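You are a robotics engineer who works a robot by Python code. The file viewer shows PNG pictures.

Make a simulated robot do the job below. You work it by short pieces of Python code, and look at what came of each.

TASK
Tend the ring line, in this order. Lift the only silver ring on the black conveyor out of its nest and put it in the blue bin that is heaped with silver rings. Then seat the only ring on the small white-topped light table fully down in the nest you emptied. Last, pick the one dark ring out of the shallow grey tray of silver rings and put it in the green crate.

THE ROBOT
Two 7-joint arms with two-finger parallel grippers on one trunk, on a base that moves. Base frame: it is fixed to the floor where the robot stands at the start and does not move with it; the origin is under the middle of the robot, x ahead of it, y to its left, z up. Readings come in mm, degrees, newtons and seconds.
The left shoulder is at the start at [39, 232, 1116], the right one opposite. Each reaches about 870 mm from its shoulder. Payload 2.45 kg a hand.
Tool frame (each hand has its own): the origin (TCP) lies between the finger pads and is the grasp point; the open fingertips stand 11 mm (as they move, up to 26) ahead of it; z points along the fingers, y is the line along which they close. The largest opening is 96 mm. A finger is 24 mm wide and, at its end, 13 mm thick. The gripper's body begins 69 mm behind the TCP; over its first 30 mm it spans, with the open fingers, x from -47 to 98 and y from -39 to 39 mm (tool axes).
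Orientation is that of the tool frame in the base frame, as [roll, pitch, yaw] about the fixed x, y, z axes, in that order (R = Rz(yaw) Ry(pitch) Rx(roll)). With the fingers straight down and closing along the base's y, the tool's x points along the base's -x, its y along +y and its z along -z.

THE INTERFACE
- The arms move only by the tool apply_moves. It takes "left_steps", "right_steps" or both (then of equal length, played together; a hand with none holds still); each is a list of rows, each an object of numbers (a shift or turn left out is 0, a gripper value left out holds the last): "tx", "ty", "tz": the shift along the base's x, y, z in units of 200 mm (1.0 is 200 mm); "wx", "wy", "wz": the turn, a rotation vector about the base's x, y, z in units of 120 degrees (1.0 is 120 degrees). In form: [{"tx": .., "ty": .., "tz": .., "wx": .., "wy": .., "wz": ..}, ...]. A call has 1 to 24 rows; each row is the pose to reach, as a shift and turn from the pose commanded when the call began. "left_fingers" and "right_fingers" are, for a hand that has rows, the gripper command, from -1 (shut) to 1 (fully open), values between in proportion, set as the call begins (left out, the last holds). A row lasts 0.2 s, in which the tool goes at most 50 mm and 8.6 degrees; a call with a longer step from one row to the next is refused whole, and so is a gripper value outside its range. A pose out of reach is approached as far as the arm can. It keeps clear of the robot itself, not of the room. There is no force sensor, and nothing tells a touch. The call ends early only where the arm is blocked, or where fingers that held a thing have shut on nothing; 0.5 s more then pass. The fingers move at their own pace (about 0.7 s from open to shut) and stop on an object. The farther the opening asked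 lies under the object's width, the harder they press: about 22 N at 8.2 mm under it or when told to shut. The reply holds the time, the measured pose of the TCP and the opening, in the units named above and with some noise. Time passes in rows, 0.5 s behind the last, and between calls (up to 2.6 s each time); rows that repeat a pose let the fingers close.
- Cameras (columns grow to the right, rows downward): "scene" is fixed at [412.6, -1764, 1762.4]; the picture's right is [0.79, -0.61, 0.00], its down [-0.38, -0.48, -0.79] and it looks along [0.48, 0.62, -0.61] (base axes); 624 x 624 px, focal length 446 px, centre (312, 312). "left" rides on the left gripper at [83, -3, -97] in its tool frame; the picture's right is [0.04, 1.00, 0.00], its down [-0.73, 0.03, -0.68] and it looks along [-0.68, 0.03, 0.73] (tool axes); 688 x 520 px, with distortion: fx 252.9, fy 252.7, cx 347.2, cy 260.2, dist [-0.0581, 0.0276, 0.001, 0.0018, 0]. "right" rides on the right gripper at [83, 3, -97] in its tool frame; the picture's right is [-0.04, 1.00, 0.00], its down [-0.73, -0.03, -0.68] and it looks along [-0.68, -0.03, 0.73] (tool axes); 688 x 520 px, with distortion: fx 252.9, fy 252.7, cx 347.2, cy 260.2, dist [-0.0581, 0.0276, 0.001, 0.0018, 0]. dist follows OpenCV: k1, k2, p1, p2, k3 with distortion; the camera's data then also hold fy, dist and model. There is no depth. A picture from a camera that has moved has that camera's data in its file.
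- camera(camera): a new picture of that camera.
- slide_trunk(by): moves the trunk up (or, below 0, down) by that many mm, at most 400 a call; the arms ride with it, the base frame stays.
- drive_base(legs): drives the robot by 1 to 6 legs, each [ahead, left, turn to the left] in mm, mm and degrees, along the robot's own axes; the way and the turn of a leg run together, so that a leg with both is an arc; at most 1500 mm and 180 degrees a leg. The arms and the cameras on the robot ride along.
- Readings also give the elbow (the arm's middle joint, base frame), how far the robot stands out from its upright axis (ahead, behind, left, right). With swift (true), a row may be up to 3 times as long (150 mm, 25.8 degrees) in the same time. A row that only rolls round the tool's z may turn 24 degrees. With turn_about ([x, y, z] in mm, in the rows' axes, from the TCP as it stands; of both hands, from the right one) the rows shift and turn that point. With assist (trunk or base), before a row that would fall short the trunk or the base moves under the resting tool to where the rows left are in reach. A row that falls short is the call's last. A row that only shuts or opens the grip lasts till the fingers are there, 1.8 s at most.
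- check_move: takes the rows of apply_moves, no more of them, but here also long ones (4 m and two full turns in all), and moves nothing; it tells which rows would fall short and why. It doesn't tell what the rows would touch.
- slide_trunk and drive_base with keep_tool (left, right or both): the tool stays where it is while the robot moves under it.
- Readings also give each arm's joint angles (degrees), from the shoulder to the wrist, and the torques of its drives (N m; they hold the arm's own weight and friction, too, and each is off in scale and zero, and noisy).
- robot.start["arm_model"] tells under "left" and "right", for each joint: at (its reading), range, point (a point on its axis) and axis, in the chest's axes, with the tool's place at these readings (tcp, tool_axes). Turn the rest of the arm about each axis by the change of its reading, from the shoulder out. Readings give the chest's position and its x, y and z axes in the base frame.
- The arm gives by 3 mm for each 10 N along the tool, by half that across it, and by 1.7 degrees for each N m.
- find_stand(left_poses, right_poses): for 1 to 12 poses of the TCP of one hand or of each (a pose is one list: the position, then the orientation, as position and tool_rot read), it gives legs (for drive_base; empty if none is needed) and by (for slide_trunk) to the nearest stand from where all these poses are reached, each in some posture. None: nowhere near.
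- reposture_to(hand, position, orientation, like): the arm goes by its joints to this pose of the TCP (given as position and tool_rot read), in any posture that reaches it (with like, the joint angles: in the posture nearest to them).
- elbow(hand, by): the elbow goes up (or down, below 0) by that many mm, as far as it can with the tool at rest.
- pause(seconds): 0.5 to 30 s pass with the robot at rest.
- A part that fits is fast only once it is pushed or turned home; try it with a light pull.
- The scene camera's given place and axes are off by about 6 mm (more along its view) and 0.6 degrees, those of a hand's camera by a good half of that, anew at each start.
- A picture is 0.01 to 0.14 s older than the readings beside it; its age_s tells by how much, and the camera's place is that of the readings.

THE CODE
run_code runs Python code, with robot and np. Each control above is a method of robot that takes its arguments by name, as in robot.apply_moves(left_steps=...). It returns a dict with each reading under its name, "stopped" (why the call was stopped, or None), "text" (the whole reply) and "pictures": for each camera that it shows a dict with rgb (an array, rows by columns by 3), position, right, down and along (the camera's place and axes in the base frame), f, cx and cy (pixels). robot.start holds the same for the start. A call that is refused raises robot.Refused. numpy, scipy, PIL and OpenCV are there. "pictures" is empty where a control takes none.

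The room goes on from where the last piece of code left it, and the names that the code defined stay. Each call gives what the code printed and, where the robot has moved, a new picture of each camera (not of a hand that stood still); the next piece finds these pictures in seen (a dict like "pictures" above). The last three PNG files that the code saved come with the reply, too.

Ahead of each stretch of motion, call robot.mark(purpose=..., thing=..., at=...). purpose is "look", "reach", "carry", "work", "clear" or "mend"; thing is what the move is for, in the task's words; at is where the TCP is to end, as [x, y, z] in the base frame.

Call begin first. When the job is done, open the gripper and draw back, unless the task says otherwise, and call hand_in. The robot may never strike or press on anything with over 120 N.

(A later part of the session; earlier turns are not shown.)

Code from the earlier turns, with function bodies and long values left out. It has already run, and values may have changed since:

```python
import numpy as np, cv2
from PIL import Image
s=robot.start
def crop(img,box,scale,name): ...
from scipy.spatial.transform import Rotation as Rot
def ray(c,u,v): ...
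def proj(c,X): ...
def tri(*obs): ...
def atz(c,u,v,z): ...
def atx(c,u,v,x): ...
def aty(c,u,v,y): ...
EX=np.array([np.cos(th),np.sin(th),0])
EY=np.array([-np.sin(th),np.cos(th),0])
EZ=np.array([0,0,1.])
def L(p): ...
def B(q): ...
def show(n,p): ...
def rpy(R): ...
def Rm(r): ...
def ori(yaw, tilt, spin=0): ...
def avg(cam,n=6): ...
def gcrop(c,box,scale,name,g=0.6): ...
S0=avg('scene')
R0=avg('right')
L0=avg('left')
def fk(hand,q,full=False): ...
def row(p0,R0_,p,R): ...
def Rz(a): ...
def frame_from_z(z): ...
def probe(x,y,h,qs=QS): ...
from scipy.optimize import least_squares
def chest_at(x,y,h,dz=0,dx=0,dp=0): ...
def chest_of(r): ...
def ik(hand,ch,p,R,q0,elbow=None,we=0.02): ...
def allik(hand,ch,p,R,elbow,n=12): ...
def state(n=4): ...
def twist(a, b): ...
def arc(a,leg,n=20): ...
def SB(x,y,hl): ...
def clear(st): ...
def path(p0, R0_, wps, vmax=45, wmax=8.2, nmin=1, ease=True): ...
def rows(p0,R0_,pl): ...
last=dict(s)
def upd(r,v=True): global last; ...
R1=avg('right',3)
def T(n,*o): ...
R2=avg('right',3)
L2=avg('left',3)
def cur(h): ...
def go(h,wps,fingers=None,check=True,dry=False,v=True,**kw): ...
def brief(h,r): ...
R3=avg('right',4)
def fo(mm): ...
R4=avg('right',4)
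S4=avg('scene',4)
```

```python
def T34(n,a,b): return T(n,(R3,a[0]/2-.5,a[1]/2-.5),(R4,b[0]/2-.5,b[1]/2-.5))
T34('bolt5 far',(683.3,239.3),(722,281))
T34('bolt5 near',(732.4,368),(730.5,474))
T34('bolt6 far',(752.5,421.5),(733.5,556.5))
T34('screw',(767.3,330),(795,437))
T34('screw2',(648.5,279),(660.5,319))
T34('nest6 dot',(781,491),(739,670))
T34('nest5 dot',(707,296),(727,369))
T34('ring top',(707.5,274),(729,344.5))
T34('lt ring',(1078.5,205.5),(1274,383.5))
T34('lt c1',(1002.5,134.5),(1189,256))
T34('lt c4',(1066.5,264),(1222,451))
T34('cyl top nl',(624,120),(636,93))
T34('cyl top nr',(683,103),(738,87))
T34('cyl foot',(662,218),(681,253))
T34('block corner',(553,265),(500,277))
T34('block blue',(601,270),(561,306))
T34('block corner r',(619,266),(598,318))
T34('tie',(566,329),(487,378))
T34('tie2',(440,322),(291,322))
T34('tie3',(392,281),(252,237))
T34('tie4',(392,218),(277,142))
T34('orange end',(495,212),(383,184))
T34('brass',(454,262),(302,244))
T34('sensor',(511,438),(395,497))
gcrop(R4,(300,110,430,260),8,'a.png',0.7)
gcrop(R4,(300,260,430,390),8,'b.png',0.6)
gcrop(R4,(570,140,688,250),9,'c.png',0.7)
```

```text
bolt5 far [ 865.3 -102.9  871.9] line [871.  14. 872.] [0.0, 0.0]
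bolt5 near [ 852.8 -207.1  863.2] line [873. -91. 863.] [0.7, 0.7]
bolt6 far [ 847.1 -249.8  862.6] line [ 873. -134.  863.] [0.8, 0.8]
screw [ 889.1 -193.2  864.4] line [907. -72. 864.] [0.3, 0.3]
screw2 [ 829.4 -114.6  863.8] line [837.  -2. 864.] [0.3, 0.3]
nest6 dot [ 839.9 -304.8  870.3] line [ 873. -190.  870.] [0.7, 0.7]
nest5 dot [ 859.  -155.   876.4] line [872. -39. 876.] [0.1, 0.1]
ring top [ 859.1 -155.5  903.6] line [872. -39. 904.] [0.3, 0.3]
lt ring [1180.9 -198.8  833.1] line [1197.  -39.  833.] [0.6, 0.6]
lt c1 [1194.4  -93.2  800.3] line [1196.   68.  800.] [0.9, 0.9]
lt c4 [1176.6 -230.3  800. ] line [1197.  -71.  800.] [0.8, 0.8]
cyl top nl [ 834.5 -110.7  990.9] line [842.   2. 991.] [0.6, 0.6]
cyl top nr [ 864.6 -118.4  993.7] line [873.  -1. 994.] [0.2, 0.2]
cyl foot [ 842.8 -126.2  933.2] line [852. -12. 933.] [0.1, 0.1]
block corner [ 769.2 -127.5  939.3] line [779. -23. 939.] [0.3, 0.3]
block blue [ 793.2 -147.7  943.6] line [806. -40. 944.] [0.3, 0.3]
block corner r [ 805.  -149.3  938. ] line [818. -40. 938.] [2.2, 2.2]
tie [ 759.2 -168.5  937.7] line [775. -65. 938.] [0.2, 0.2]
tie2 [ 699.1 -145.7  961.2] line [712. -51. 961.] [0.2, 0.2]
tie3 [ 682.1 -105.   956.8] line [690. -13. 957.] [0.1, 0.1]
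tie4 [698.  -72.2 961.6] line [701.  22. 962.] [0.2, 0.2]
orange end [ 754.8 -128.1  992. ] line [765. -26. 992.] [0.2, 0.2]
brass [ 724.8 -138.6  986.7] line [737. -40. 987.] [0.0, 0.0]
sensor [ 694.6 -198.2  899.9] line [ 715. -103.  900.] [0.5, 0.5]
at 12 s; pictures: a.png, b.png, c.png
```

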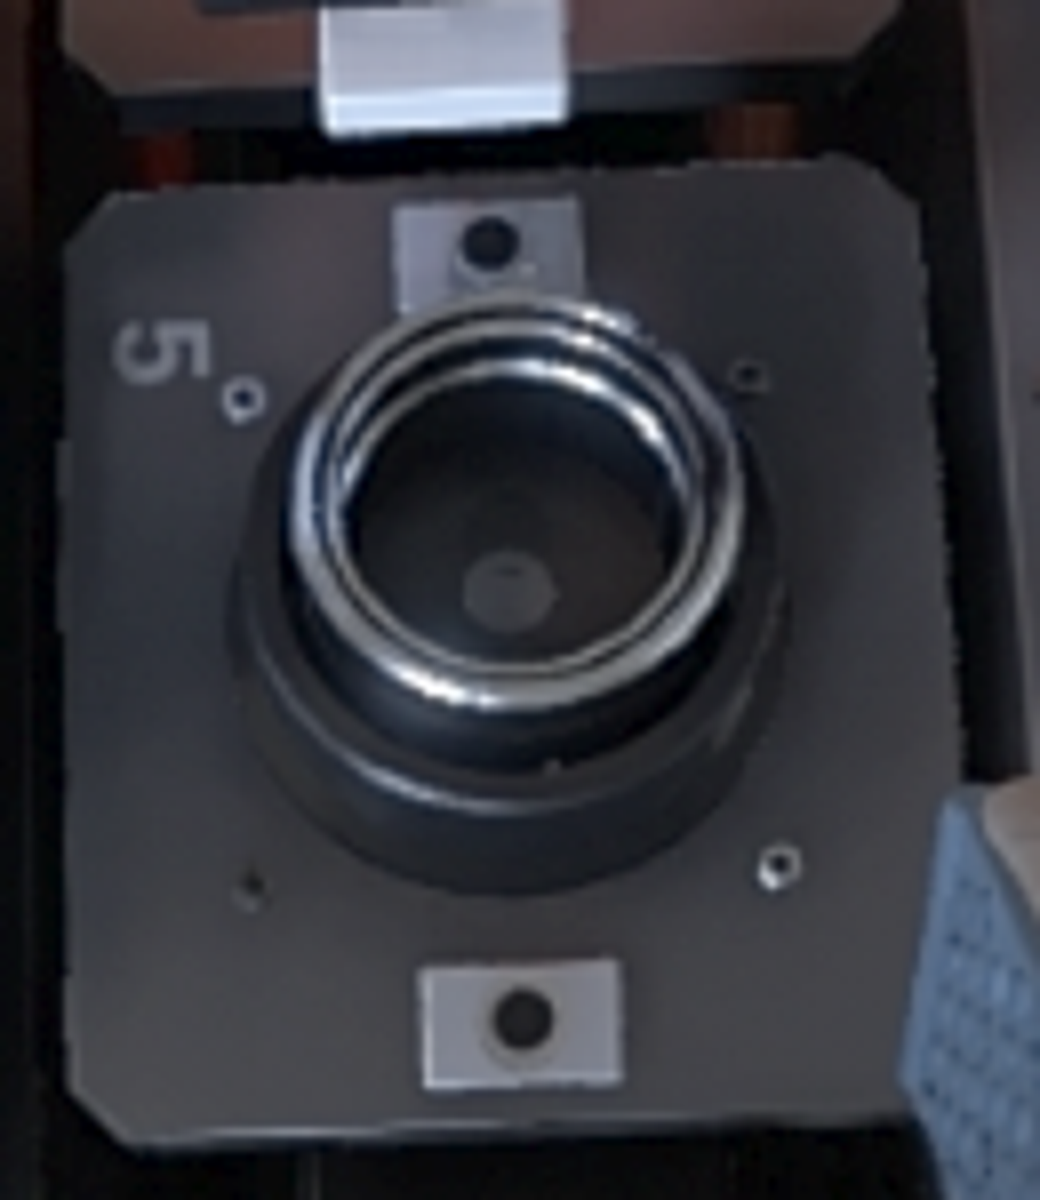

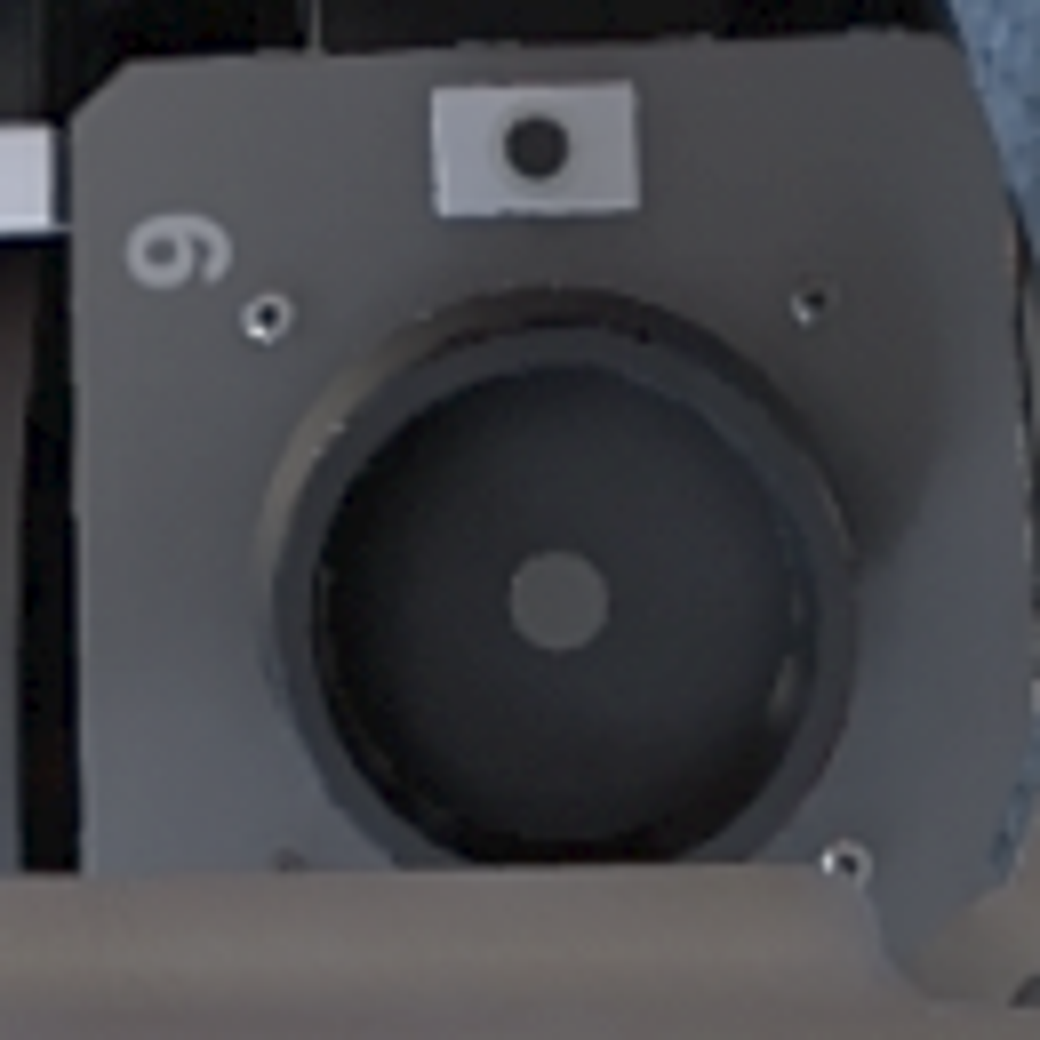

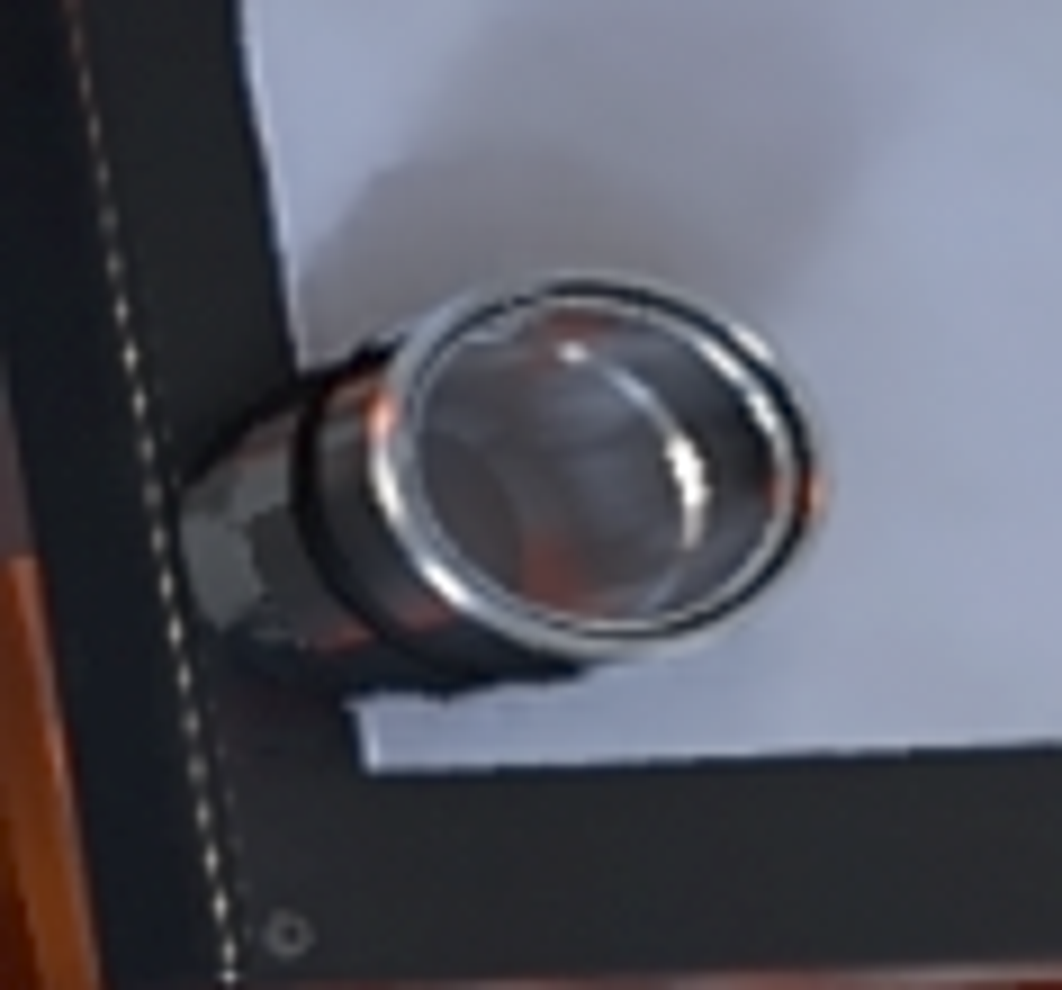

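```python
def camR(c): 
    M=np.stack([c['right'],c['down'],c['along']],1);u,_,vt=np.linalg.svd(M);return u@vt
p4,RT4=cur('right')
TC={'right':(RT4.T@(R4['position']-p4),RT4.T@camR(R4))}
pl_,RTl=np.array(s['left_position']),Rm(s['left_tool_rot'])
TC['left']=(RTl.T@(L0['position']-pl_),RTl.T@camR(L0))
print(TC)
def mk(c,pos,M):
    c=dict(c);c['position']=pos;c['right'],c['down'],c['along']=M.T;return c
def corr(c,d): 
    M=camR(c);return mk(c,np.array(c['position'])+M@d[:3],M@Rot.from_rotvec(d[3:6],degrees=True).as_matrix())
ct=mk(R4,*TC['right'])
print(2*(proj(ct,[[12,-48.1,11],[12,48.1,11],[-12,-48.1,11],[-12,48.1,11],[0,0,0]])+.5))
sift=cv2.SIFT_create(contrastThreshold=0.015)
def rect(c,z,x0,x1,y0,y1,sc):
    xs=np.arange(x0,x1,1/sc);ys=np.arange(y1,y0,-1/sc);X,Y=np.meshgrid(xs,ys)
    Pw=X[...,None]*EX+Y[...,None]*EY+z*EZ;Pw=Pw.reshape(-1,3)
    d=Pw-c['position'];xc=d@c['right']/(d@c['along']);yc=d@c['down']/(d@c['along'])
    k1,k2,p1,p2,_=c['dist'];r2=xc**2+yc**2;f=1+k1*r2+k2*r2**2
    u=c['cx']+c['f']*(xc*f+2*p1*xc*yc+p2*(r2+2*xc**2));v=c['cy']+c['fy']*(yc*f+p1*(r2+2*yc**2)+2*p2*xc*yc)
    u[d@c['along']<=0]=-9
    mu,mv=u.reshape(X.shape).astype('f4'),v.reshape(X.shape).astype('f4')
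    return cv2.remap((255*(c['rgb']/255.)**0.65).astype(np.uint8),mu,mv,cv2.INTER_CUBIC),mu,mv
def match(a,b,z,box,sc,tol=6):
    F=[]
    for c in (a,b):
        im,mu,mv=rect(c,z,*box,sc);k,d=sift.detectAndCompute(cv2.cvtColor(im,cv2.COLOR_RGB2GRAY),None)
        pts=np.array([q.pt for q in k],'f4')-0.25
        uv=np.stack([cv2.remap(m,pts[:,:1],pts[:,1:],cv2.INTER_LINEAR)[:,0] for m in (mu,mv)],1);F.append((pts,uv,d,np.array([q.angle for q in k])))
    out=[];seenp=set()
    for m,n in cv2.BFMatcher().knnMatch(F[0][2],F[1][2],k=2):
        i,j=m.queryIdx,m.trainIdx
        if m.distance<0.75*n.distance and np.linalg.norm(F[0][0][i]-F[1][0][j])/sc<70 and abs((F[0][3][i]-F[1][3][j]+180)%360-180)<20:
            X,e=tri((a,*F[0][1][i]),(b,*F[1][1][j]));key=tuple(F[0][1][i].round())
            if e[0]<tol and key not in seenp: out.append((F[0][1][i],F[1][1][j]));seenp.add(key)
    return out
V=[R0,R1,R2,R3,R4,S0];tracks=[]
for i,j,z,box,sc in [(3,4,870,(400,1400,-450,150),1.5),(3,4,960,(650,1000,-300,100),2.5),(2,3,850,(300,1300,-500,-100),1.5),(0,2,920,(400,900,-550,-250),2.5),(0,2,680,(300,1000,-900,-200),1.2),(0,1,680,(250,1000,-900,0),1.2),(0,1,900,(300,700,-600,-200),2),(1,2,900,(300,700,-600,-200),2),(1,2,680,(250,1000,-900,0),1.2),(0,3,860,(300,1000,-400,100),1.3),(0,4,860,(300,1000,-400,100),1.3)]:
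    m=match(V[i],V[j],z,box,sc);print(i,j,z,len(m));tracks+=[{i:a,j:b} for a,b in m]
gcrop(R3,(150,200,550,400),3.5,'a.png',0.7)
```

```text
{'right': (array([ 83.18812466,   1.20990116, -98.33764312]), array([[-3.96619973e-02, -7.32842080e-01, -6.79241792e-01],
       [ 9.99213136e-01, -2.89623364e-02, -2.70978171e-02],
       [ 1.85991385e-04, -6.79782075e-01,  7.33414137e-01]])), 'left': (array([ 84.06812187,  -4.4       , -96.25342012]), array([[ 0.03996608, -0.73218267, -0.67993474],
       [ 0.99920026,  0.02843663,  0.0281105 ],
       [-0.00124697, -0.68051443,  0.73273362]]))}
[[516.51763055 441.6143397 ]
 [891.32549014 428.94569078]
 [539.17094502 510.66498327]
 [872.92827867 500.72268423]
 [703.6908511  498.42761886]]
3 4 870 122
3 4 960 62
2 3 850 3
0 2 920 1
0 2 680 6
0 1 680 28
0 1 900 23
1 2 900 0
1 2 680 8
0 3 860 1
0 4 860 0
at 12 s; pictures: a.png
```

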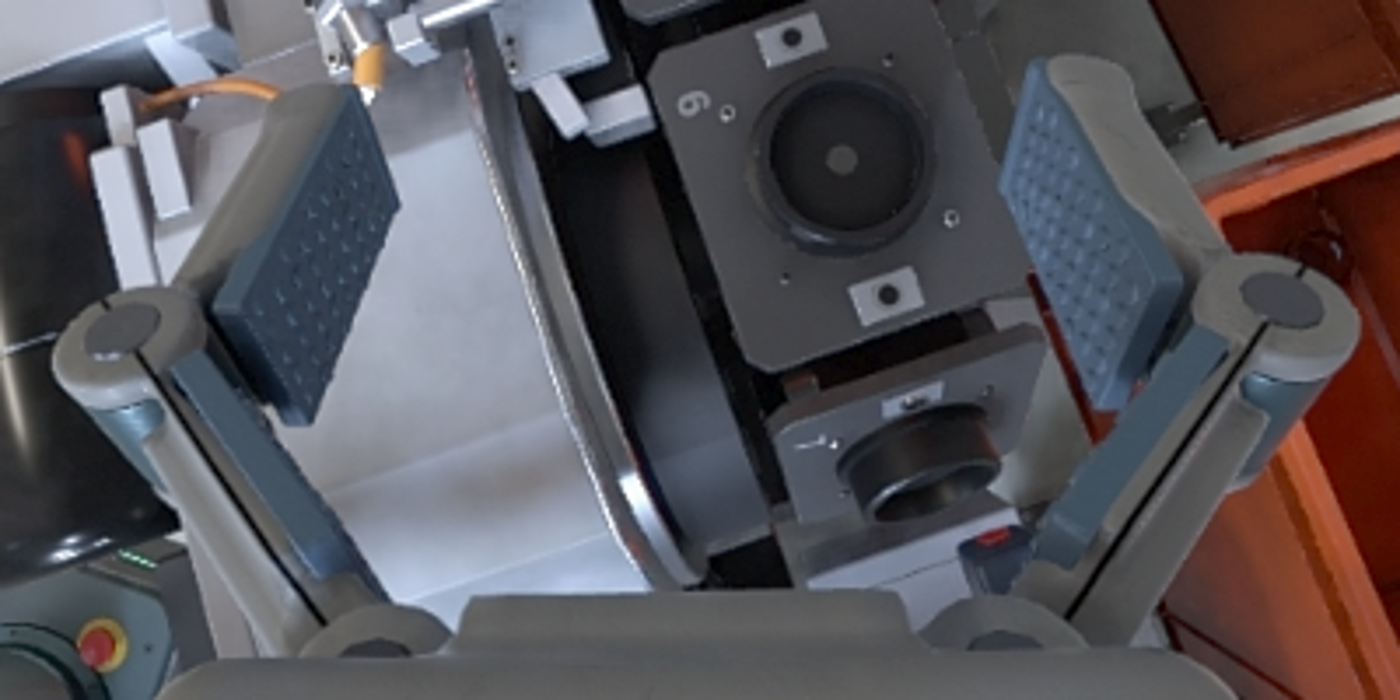

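```python
TC['right']=(np.array([83,2.6,-97.3]),TC['right'][1]);TC['left']=(np.array([83.3,-3.3,-96.8]),TC['left'][1])
ct=mk(R4,*TC['right'])
FP=np.array([[12,-48.1,11],[-12,-48.1,11],[12,48.1,11],[-12,48.1,11]]);FO=np.array([[252.9,225.1],[264.3,259.1],[446.3,217.1],[435.4,253.4]])-.5
h2=lambda a:np.array(a)/2-.5
man=[{3:h2((1002.5,134.5)),4:h2((1189,256)),5:(80+826/6-.5,170+378/6-.5)},{3:h2((1066.5,264)),4:h2((1222,451)),5:(80+895/6-.5,170+463/6-.5)},
{3:h2((1186,69)),5:(80+1037/6-.5,170+323/6-.5)},{3:h2((1255,198)),5:(80+1113/6-.5,170+402/6-.5)},
{3:h2((707.5,274)),4:h2((729,344.5)),5:(40+642/6-.5,160+489/6-.5)},{3:h2((732.4,368)),4:h2((730.5,474)),5:(40+678/6-.5,160+583/6-.5)},
{3:h2((807.5,568.5)),2:h2((1087,14)),0:(290+381/3.5-.5,260+282/3.5-.5)},{3:h2((821,629)),2:h2((1036,133))},
{3:h2((752.5,421.5)),4:h2((733.5,556.5)),0:(290+539/3.5-.5,260+289/3.5-.5)},
{1:h2((1036,287.5)),0:(819/4-.5,130+218/4-.5),2:h2((700,543)),5:(520/4-.5,312+474/4-.5)},
{1:h2((887,134)),0:(1229/4-.5,130+247/4-.5),5:(458/4-.5,312+280/4-.5)},
{1:h2((1183,101.5)),2:h2((818,513))},{1:h2((998,365)),0:(696/4-.5,130+60/4-.5),2:h2((657,567))},
{0:(290+151/3.5-.5,260+323/3.5-.5),2:h2((950,365)),5:(40+649/6-.5,160+759/6-.5)},
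{0:(171.5,380.5),5:(259.5,334.5),2:h2((1109,726))}]
from scipy.sparse import lil_matrix
def bundle(V,tracks,grp,isscene):
    nv=len(V);ng=max(grp)+1
    def cams(x):
        out=[]
        for i,c in enumerate(V):
            if isscene[i]: out.append(corr(c,x[6:12]));continue
            c=corr(corr(c,x[:6]),x[12+6*i:18+6*i]);g=x[12+6*nv+3*grp[i]:][:3]
            out.append(mk(c,Rz(g[2])@c['position']+[g[0],g[1],0],Rz(g[2])@camR(c)))
        return out
    nrm=[{i:camR(V[i]).T@ray(V[i],*uv)[1] for i,uv in t.items()} for t in tracks]
    pri=np.r_[[3.5]*3,[.35]*3,[6,6,12],[.6]*3,([.6]*3+[.08]*3)*nv,[.01,.01,.001],[3,3,.15]*(ng-1)]
    D=np.zeros((len(tracks),nv,3));W=np.zeros((len(tracks),nv))
    for k,t in enumerate(nrm):
        for i,d in t.items():D[k,i]=d;W[k,i]=1
    fs=np.array([c['f'] for c in V])
    def res(x,ret=False):
        cs=cams(x);O=np.array([c['position'] for c in cs]);M=np.array([camR(c) for c in cs])
        d=np.einsum('vij,kvj->kvi',M,D);A=(np.eye(3)-d[...,None]*d[...,None,:])*W[...,None,None]
        X=np.linalg.solve(A.sum(1),np.einsum('kvij,vj->ki',A,O)[...,None])[...,0]
        Xc=np.einsum('vji,kvj->kvi',M,X[:,None]-O);m=W>0
        e=((Xc[m][:,:2]/Xc[m][:,2:]-D[m][:,:2]/D[m][:,2:])*np.broadcast_to(fs,W.shape)[m][:,None]).ravel()/0.4
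        if ret:return e*0.4,X
        e=np.sign(e)*np.sqrt(4*np.log1p(e**2/4))
        return np.r_[e,x/pri,((proj(corr(ct,x[:6]),FP)-FO)/1.5).ravel()]
    r=least_squares(res,np.zeros(len(pri)),x_scale=pri)
    cov=np.linalg.inv(r.jac.T@r.jac);e,X=res(r.x,True)
    print('hand',r.x[:6].round(2),np.sqrt(np.diag(cov))[:6].round(2),'scene',r.x[6:12].round(2),'grp',r.x[12+6*nv:].round(2),'med',np.median(np.abs(e)))
    print(r.x[12:12+6*nv].reshape(-1,6).round(2));print((proj(corr(ct,r.x[:6]),FP)-FO).round(1))
    return r.x,cams(r.x),X
xb,CV,X=bundle(V,tracks+man,[1,1,0,0,0,0],[0,0,0,0,0,1])
print(X[-len(man):].round(1))
```

```text
hand [ 0.58 -1.61  2.37 -0.15 -0.1  -0.02] [0.4  0.43 0.8  0.08 0.1  0.11] scene [ 1.8   3.08  9.89 -0.25  0.42 -0.19] grp [-0.    0.   -0.    1.12 -0.25  0.1 ] med 0.11658558770000016
[[ 0.25 -0.1   0.37 -0.04 -0.   -0.04]
 [ 0.14  0.71 -0.64  0.02 -0.01 -0.01]
 [-0.07 -0.53  0.18 -0.02  0.1  -0.06]
 [-0.6   0.35 -0.26 -0.05 -0.09  0.06]
 [ 0.67  0.2   0.3   0.05  0.02  0.05]
 [-0.    0.    0.   -0.   -0.   -0.  ]]
[[-0.3 -1.6]
 [ 0.6 -0.7]
 [-1.5 -0. ]
 [ 0.1  0.1]]
[[1187.3  -96.1  803.2]
 [1170.4 -230.5  800.6]
 [1357.  -118.3  803.7]
 [1339.2 -252.7  801.6]
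 [ 860.7 -150.8  894.2]
 [ 854.3 -203.4  851.1]
 [ 833.9 -360.3  851. ]
 [ 826.2 -406.8  828.3]
 [ 848.3 -247.6  851.4]
 [ 505.  -781.3  660. ]
 [ 534.1 -560.   660.5]
 [ 668.8 -773.8  660.3]
 [ 427.2 -820.8  639.9]
 [ 731.4 -507.5  931.2]
 [ 891.2 -921.1  923.8]]
at 12 s; pictures: none, as the robot has not moved
```

```python
HC={'right':xb[:6].copy(),'scene':xb[6:12].copy()}
R3c,R4c,Sc=CV[3],CV[4],CV[5]
def circ(c,r,n=72,R=np.eye(3)):
    a=np.linspace(0,2*np.pi,n,endpoint=False);return np.array(c,float)+np.stack([r*np.cos(a),r*np.sin(a),0*a],1)@R.T
def over(c,box,sc,name,sets,g=0.65):
    im=(255*(c['rgb']/255.)**g).astype(np.uint8);im=Image.fromarray(im).crop(box);im=np.array(im.resize((int(im.width*sc),int(im.height*sc)),Image.BICUBIC))
    cols=[(255,0,0),(0,255,0),(255,255,0),(0,255,255),(255,0,255),(255,128,0)]
    for k,Pn in enumerate(sets):
        for u,v in proj(c,Pn): cv2.circle(im,(int(round((u+.5-box[0])*sc)),int(round((v+.5-box[1])*sc))),2,cols[k%6],-1)
    Image.fromarray(im).save(name)
N=np.array([860.7,-150.8,0])
sets=[circ(N+[0,0,894],27),circ(N+[0,0,877],34),circ(N+[0,0,850],37.5),[N+[0,0,864]]]
over(R4c,(300,110,430,260),8,'a.png',sets);over(R3c,(300,90,410,200),9,'b.png',sets)
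def T34(n,a,b): return T(n,(R3c,*h2(a)),(R4c,*h2(b)))
N6=T34('nest6 dot',(781,491),(739,670))
T34('nest5 dot',(707,296),(727,369))
LT=T34('lt ring',(1078.5,205.5),(1274,383.5))
T34('cyl top nl',(624,120),(636,93))
T34('cyl top nr',(683,103),(738,87))
T34('cyl foot',(662,218),(681,253));T34('cyl foot r',(700,206),(742,250))
T34('block corner',(553,265),(500,277))
T34('block blue',(601,270),(561,306))
T34('block corner r',(619,266),(598,318))
T34('block corner n',(598,302),(556,356))
T34('tie',(566,329),(487,378))
T34('tie2',(440,322),(291,322))
T34('orange end',(495,212),(383,184))
T34('brass',(454,262),(302,244))
T34('sensor',(511,438),(395,497))
over(R4c,(300,260,430,390),8,'c.png',[circ(N6+[0,0,13],34),circ(N6+[0,0,13],29),circ(N6+[0,0,-14],37.5)],0.5)
```

```text
nest6 dot [ 840.4 -303.9  863.9] line [ 874. -189.  864.] [0.0, 0.0]
nest5 dot [ 860.8 -149.4  864.3] line [873. -33. 864.] [0.4, 0.4]
lt ring [1175.8 -199.2  833.9] line [1192.  -40.  834.] [0.3, 0.3]
cyl top nl [ 835.8 -103.9  983. ] line [842.   9. 983.] [0.3, 0.3]
cyl top nr [ 867.4 -110.2  984.2] line [874.   7. 984.] [0.2, 0.2]
cyl foot [ 844.4 -118.8  921.9] line [853.  -5. 922.] [0.2, 0.2]
cyl foot r [ 871.2 -119.2  917.6] line [879.  -1. 918.] [0.1, 0.1]
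block corner [ 768.6 -122.5  931.7] line [778. -18. 932.] [0.3, 0.3]
block blue [ 793.1 -142.7  935.5] line [805. -35. 936.] [0.2, 0.2]
block corner r [ 805.2 -144.2  929.4] line [817. -35. 929.] [2.4, 2.4]
block corner n [ 784.1 -153.3  920.3] line [798. -47. 920.] [1.8, 1.8]
tie [ 758.4 -164.7  930.6] line [774. -62. 931.] [0.0, 0.0]
tie2 [ 697.6 -141.9  955.5] line [710. -47. 956.] [0.1, 0.1]
orange end [ 754.2 -123.6  986.3] line [764. -21. 986.] [0.2, 0.2]
brass [ 723.7 -134.6  981.3] line [735. -36. 981.] [0.0, 0.0]
sensor [ 692.8 -195.5  893.3] line [ 713. -101.  893.] [0.8, 0.8]
at 12 s; pictures: a.png, b.png, c.png
```

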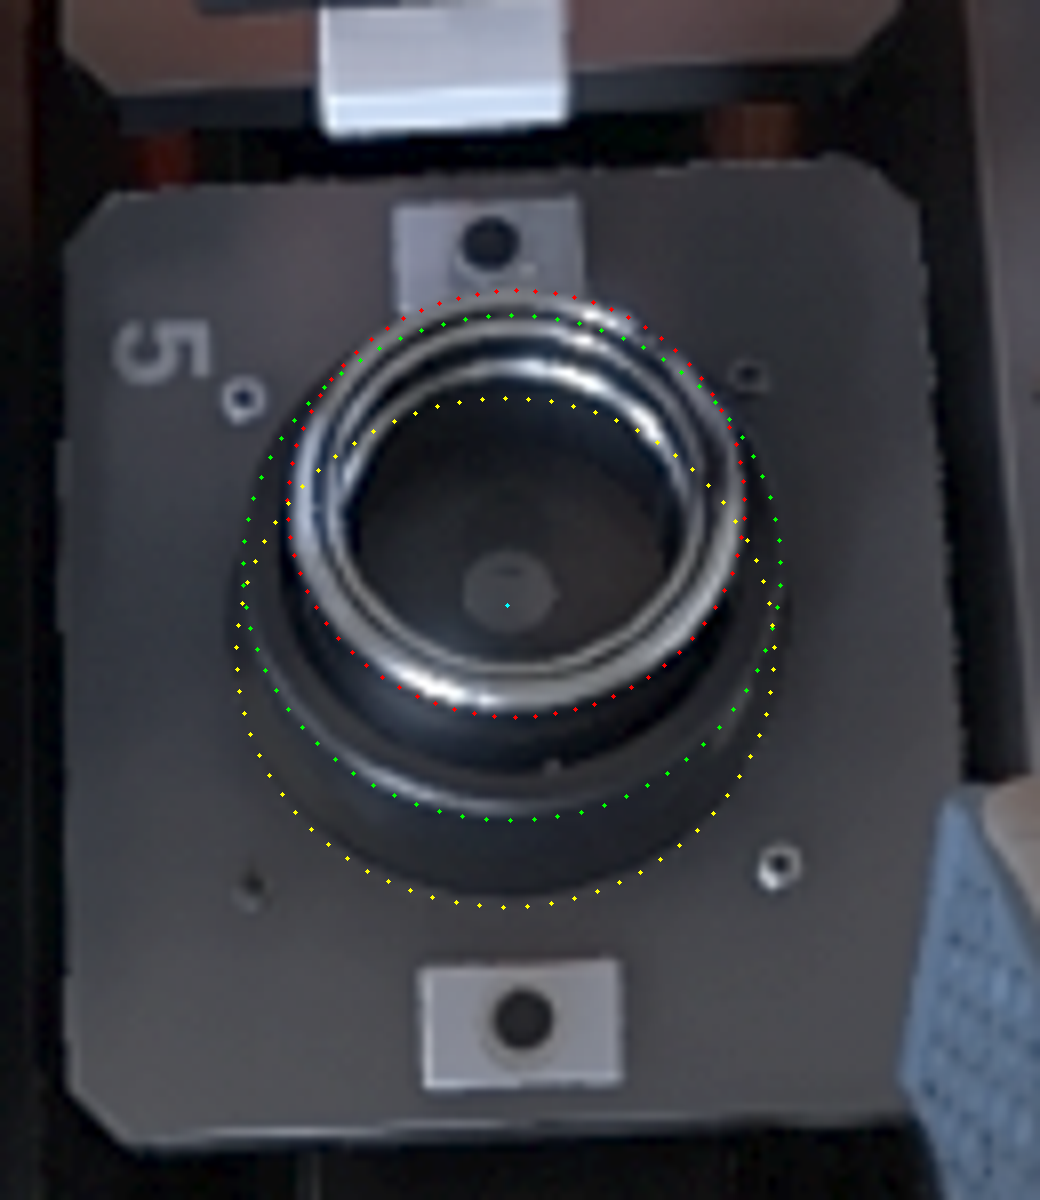

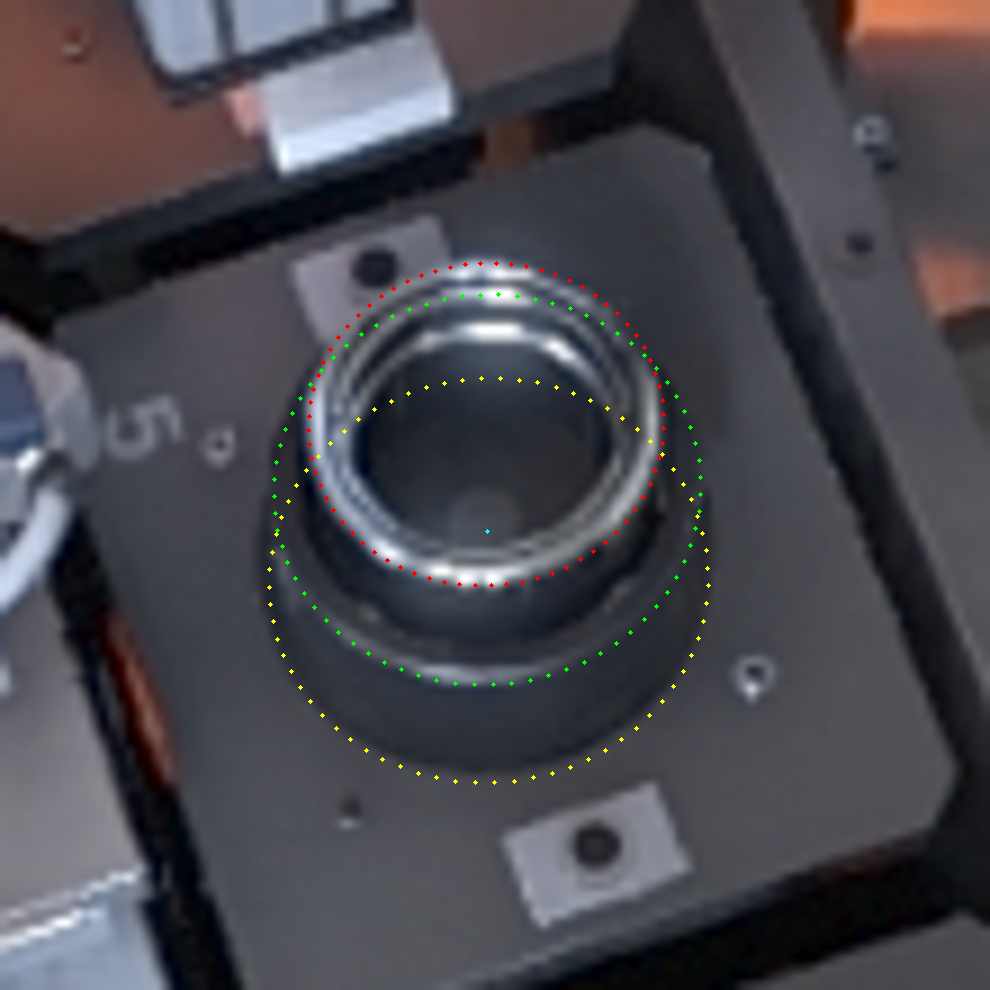

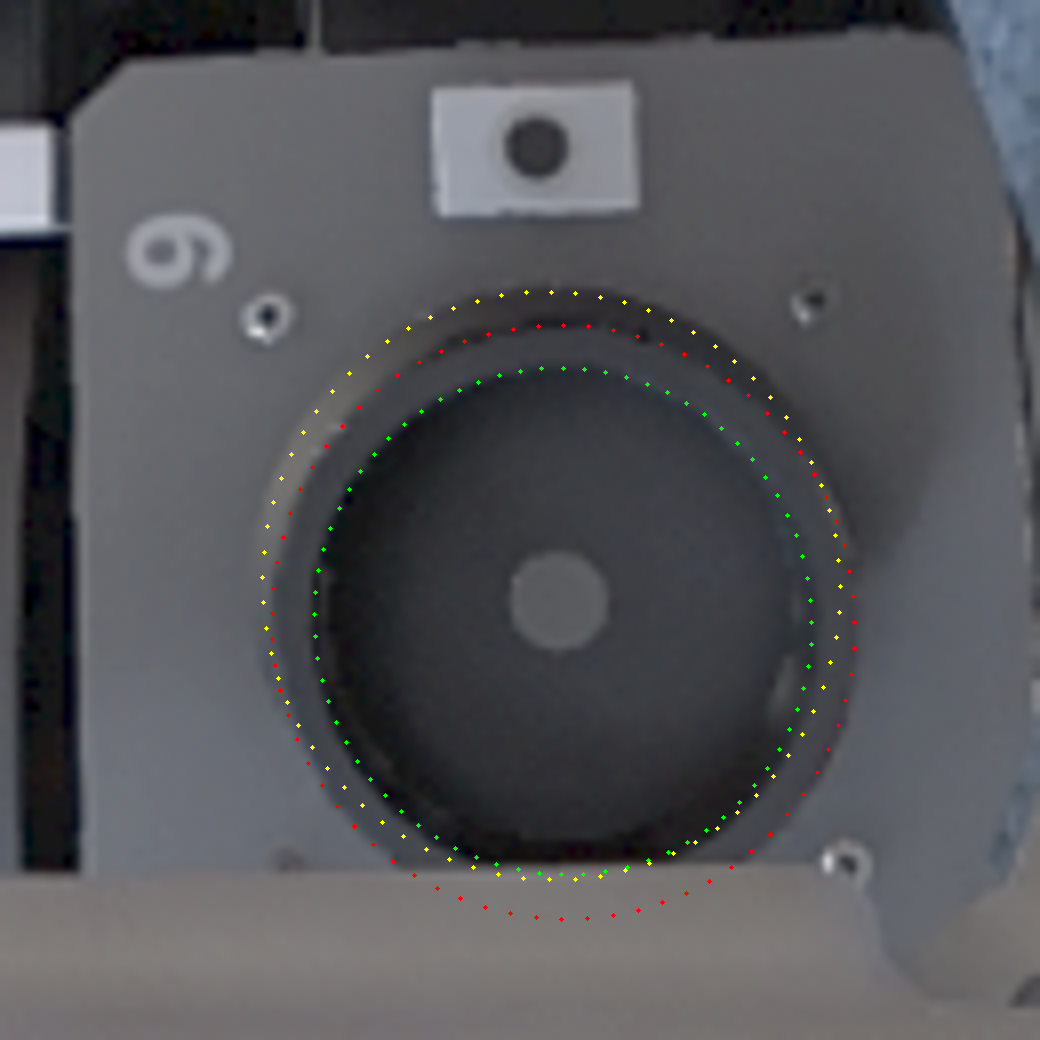

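```python
ctc=corr(ct,HC['right'])
for n,uv,x in [('Ltop',(555,429),12),('Lbot',(572,497),-12),('Rtop',(838,418),12),('Rbot',(826,487),-12),('Lrear',(503,545),12),('Rrear',(896,537),12),('Lkn',(441,553),13),('Lkn out',(407,560),12),('Rkn out',(995,548),12)]:
    print(n,atx(ctc,*h2(uv),x))
for n,uv,x in [('Ltop96',(505.8,450),12),('Lkn96',(372,587),13),('Lroot',(515,774),13)]:
    print(n,atx(ctc,*h2(uv),x))
N=np.array([860.7,-150.0,0]);yaw=82.3;U=Rz(yaw)@[1,0,0]
G1=N-10*U+[0,0,903.5];RG=ori(yaw,50,180)
print(G1, R4c['position']-corr(R4,HC['right'])['position'])
go('right',[(G1-32*U+[0,0,24],RG),(G1,RG)],dry=True,vmax=22)
```

```text
Ltop [ 12.  -36.8  18.5]
Lbot [-12.  -37.4  19.2]
Rtop [12.  37.  19.1]
Rbot [-12.   37.3  20.3]
Lrear [ 12.  -38.6 -24. ]
Rrear [ 12.   39.3 -24.8]
Lkn [ 13.  -50.1 -26.8]
Lkn out [ 12.  -57.3 -27.5]
Rkn out [ 12.   57.2 -28.5]
Ltop96 [ 12.  -47.6   9.7]
Lkn96 [ 13.  -60.5 -35.2]
Lroot [ 13.  -24.1 -68.7]
[ 859.36013815 -159.909832    903.5       ] [ 0.62303446 -0.26655408 -0.34191467]
CHECK 7 right hand would fall short: row 5, 6, 7 (row 5: joint 1, 2 at its end (1 is at the shoulder); short by 23.0 mm and 0.0 degrees; another posture of the arm reaches the last pose; with assist the robot looks for a place from which the rows are in reach)
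at 12 s; pictures: scene
```

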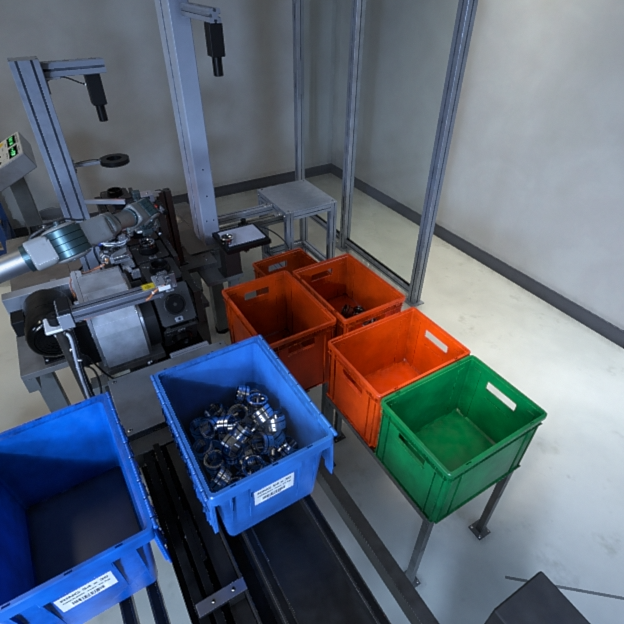

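```python
for n,uv in [('leg a',(482,63)),('leg b',(503,93)),('leg c',(490,123)),('foot',(510,97))]: show(n,atz(L2,*h2(uv),15))
stB2=SB(72,-418,75);a=last['robot x, y, heading'];leg=twist(a,stB2);print(stB2,leg,[clear(x) for x in arc(a,leg,10)])
q0=np.array(last['right_joint angles']);ch=chest_at(*stB2)
for p,R in [cur('right'),(G1,RG),(B([830,-930,1000]),ori(-30,45,180)),(B([830,-950,840]),ori(-45,28,180))]:
    q0,e,pts=ik('right',ch,p,R,q0);print(q0.round(),round(e,1),pts[3].round(),pts[5].round())
```

```text
leg a [ 307.8 -174.2   15. ] line [ 328. -131.   15.]
leg b [ 313.6 -127.1   15. ] line [328. -84.  15.]
leg c [ 367.4 -117.7   15. ] line [380. -67.  15.]
foot [ 308.8 -115.6   15. ] line [322. -73.  15.]
(np.float64(15.34456487462213), np.float64(-423.8779828309186), 67.3) [-27.08068968011879, -20.1014193713727, 20.099999999999994] [57, 56, 55, 54, 52, 50, 48, 45, 42, 39]
[-51.  87.  61.  71. -59.  56. -47.] 0.0 [ 567. -599. 1107.] [ 812. -397. 1128.]
[-66. 108.  41.  52. -13.  41. -74.] 0.0 [ 588. -488. 1134.] [ 838. -317. 1036.]
[ -66.   29.  115.   68. -124.   68.    4.] 0.0 [ 316. -806. 1035.] [ 571. -960. 1146.]
[ -60.   40.  104.   40. -131.   66.   10.] 0.0 [ 384. -778. 1019.] [ 627. -984. 1022.]
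at 12 s; pictures: none, as the robot has not moved
```

```python
OBS=[(B([325,-134,0]),0),(B([325,-68,0]),0),(B([390,-68,0]),0),(B([390,-134,0]),0),(B([500,-392,0]),38),(B([310,-756,0]),38)]
stB2=SB(78,-400,76);leg=twist(a,stB2);print([clear(x) for x in arc(a,leg,10)])
robot.mark(purpose='reach',thing='silver ring on the black conveyor',at=[float(x) for x in G1])
r=upd(robot.drive_base(legs=[leg],keep_tool='right'),False);brief('right',r)
R5=corr(avg('right',4),HC['right'])
def nestsets(N): return [circ(N+[0,0,894],27),circ(N+[0,0,877],34),circ(N+[0,0,850],37.5),[N+[0,0,864]]]
over(R5,(290,110,440,260),7,'a.png',nestsets(N))
go('right',[(G1-32*U+[0,0,24],RG),(G1,RG)],dry=True,vmax=22)
```

```text
[78, 76, 73, 70, 66, 62, 58, 53, 48, 43]
stopped None t 15.6
  position [834.1, -241.8, 995.0]
  tool_rot [-179.9, -50.4, 81.9]
  opening 73.9
  joint angles [-17.5, 75.6, 44.8, 75.6, -76.9, 67.2, -41.2]
  joint torques [6.14, 19.28, 9.0, 3.19, 0.75, -0.88, 0.01]
  elbow [561.8, -587.0, 1048.4]
  base [25.7, -408.9, 68.0] chest [31.8, -386.9, 1116.0] out [491.0, 310.0, 586.0, 787.0]
CHECK 7 every row is in reach
at 16 s; pictures: scene, left, a.png
```

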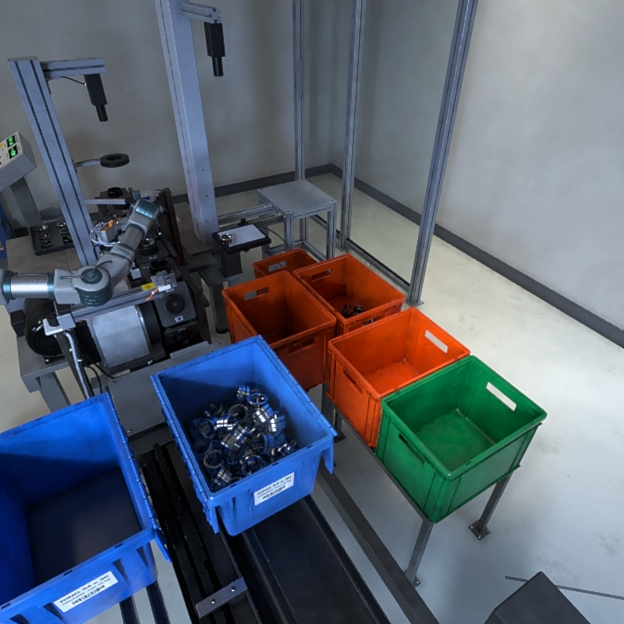

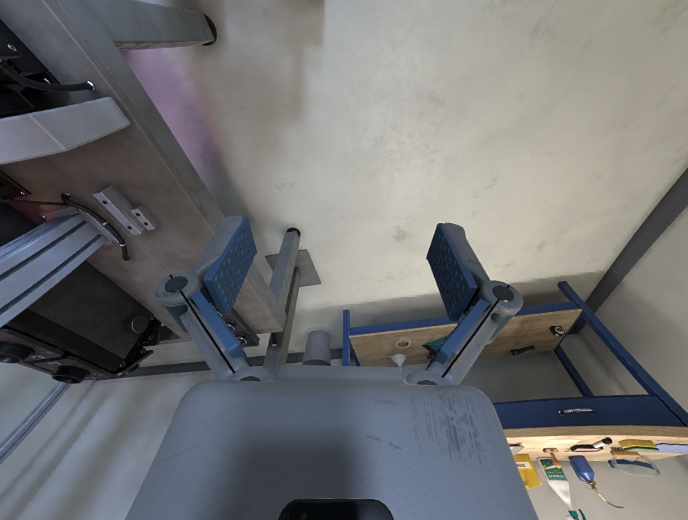

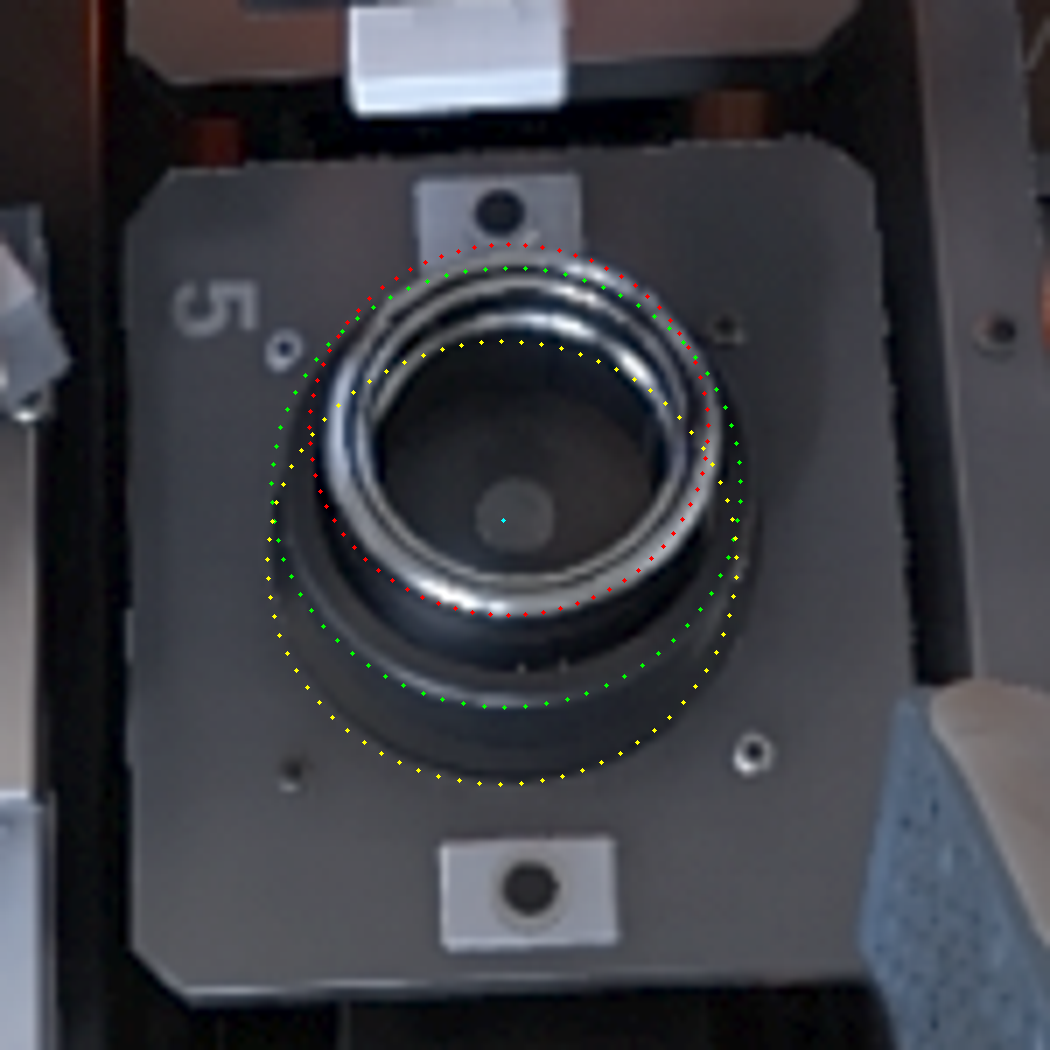

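```python
r=upd(robot.elbow(hand='right',by=130),False);brief('right',r)
R5=corr(avg('right',4),HC['right'])
over(R5,(290,110,440,260),7,'a.png',nestsets(N))
go('right',[(G1-32*U+[0,0,24],RG),(G1,RG)],dry=True,vmax=22)
```

```text
stopped None t 17.2
  position [834.0, -241.4, 994.9]
  tool_rot [-180.0, -50.4, 82.0]
  opening 73.9
  joint angles [-56.4, 80.9, 70.4, 75.6, -63.0, 57.9, -45.0]
  joint torques [6.52, 9.52, 9.48, 1.62, 0.61, -0.74, 0.07]
  elbow [566.8, -603.1, 1093.2]
  base [25.7, -409.0, 68.0] chest [31.9, -386.6, 1115.7] out [491.0, 310.0, 586.0, 788.0]
CHECK 7 every row is in reach
at 17 s; pictures: scene, a.png
```

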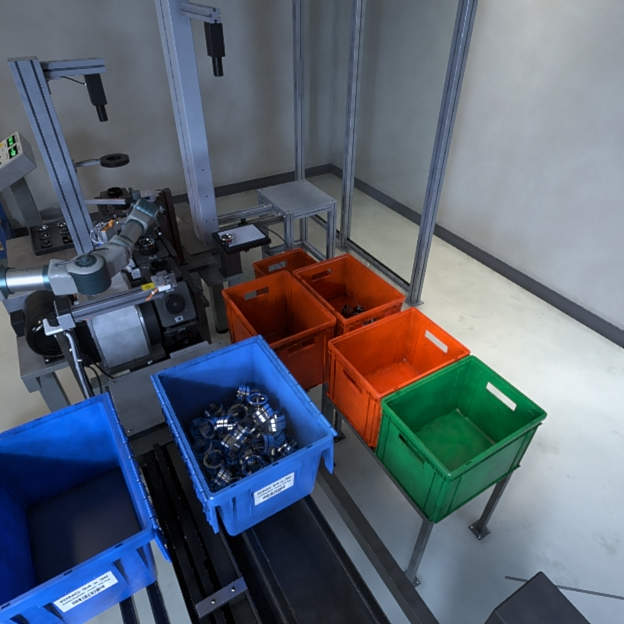

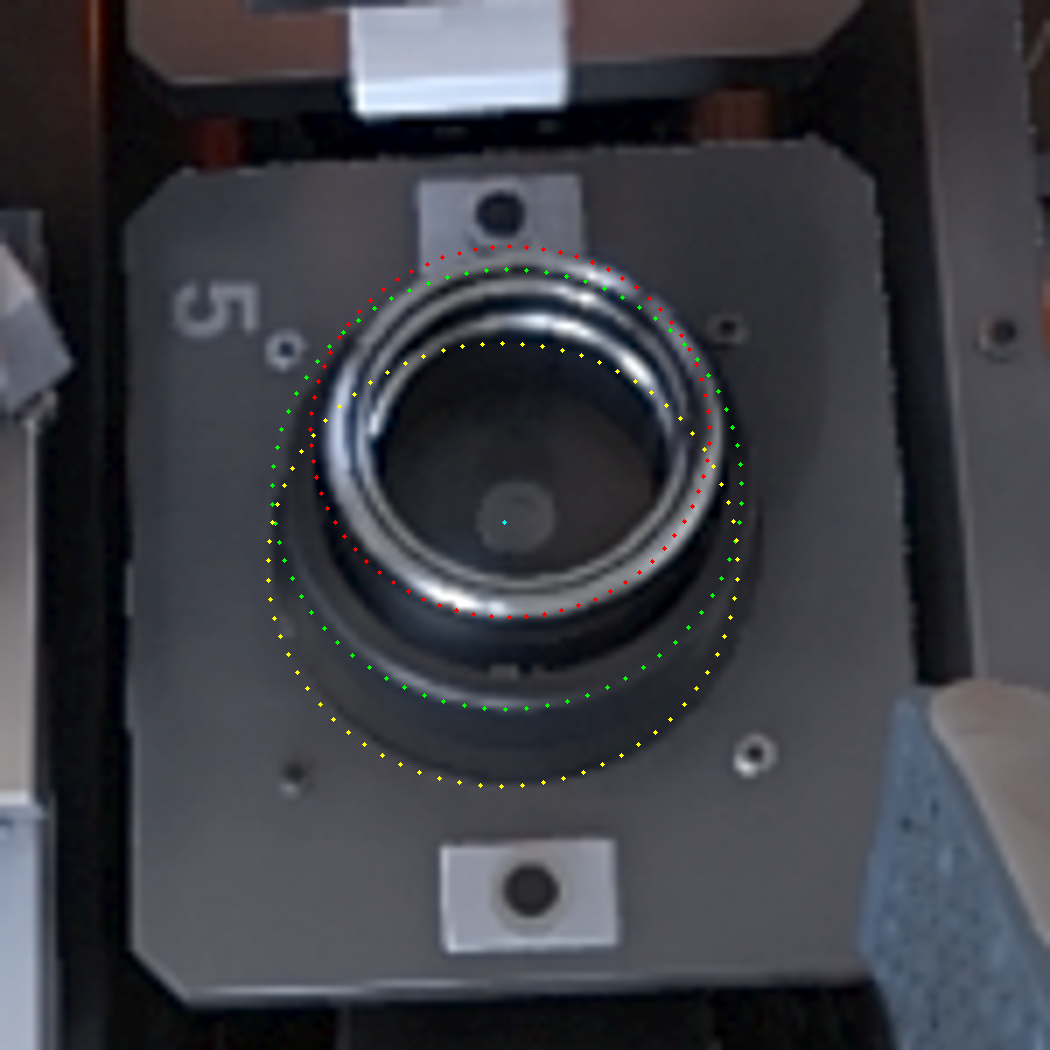

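```python
N=np.array([862.3,-150.5,0]);G1=N-10*U+[0,0,903.5]
r=go('right',[(G1-30*U+[0,0,26],RG)],fingers=fo(69),vmax=25)
R6=corr(avg('right',4),HC['right'])
over(R6,(180,80,520,380),4,'a.png',nestsets(N))
```

```text
stopped None t 18.6
  position [858.0, -190.5, 929.2]
  tool_rot [-179.9, -49.9, 82.3]
  opening 68.7
  joint angles [-61.6, 92.4, 55.9, 64.2, -42.6, 45.7, -58.9]
  joint torques [9.37, 7.83, 9.39, 0.06, 0.64, -0.71, 0.08]
  elbow [586.2, -543.3, 1115.8]
  base [25.7, -409.0, 68.0] chest [32.0, -386.4, 1115.8] out [546.0, 310.0, 586.0, 791.0]
at 19 s; pictures: scene, right, a.png
```

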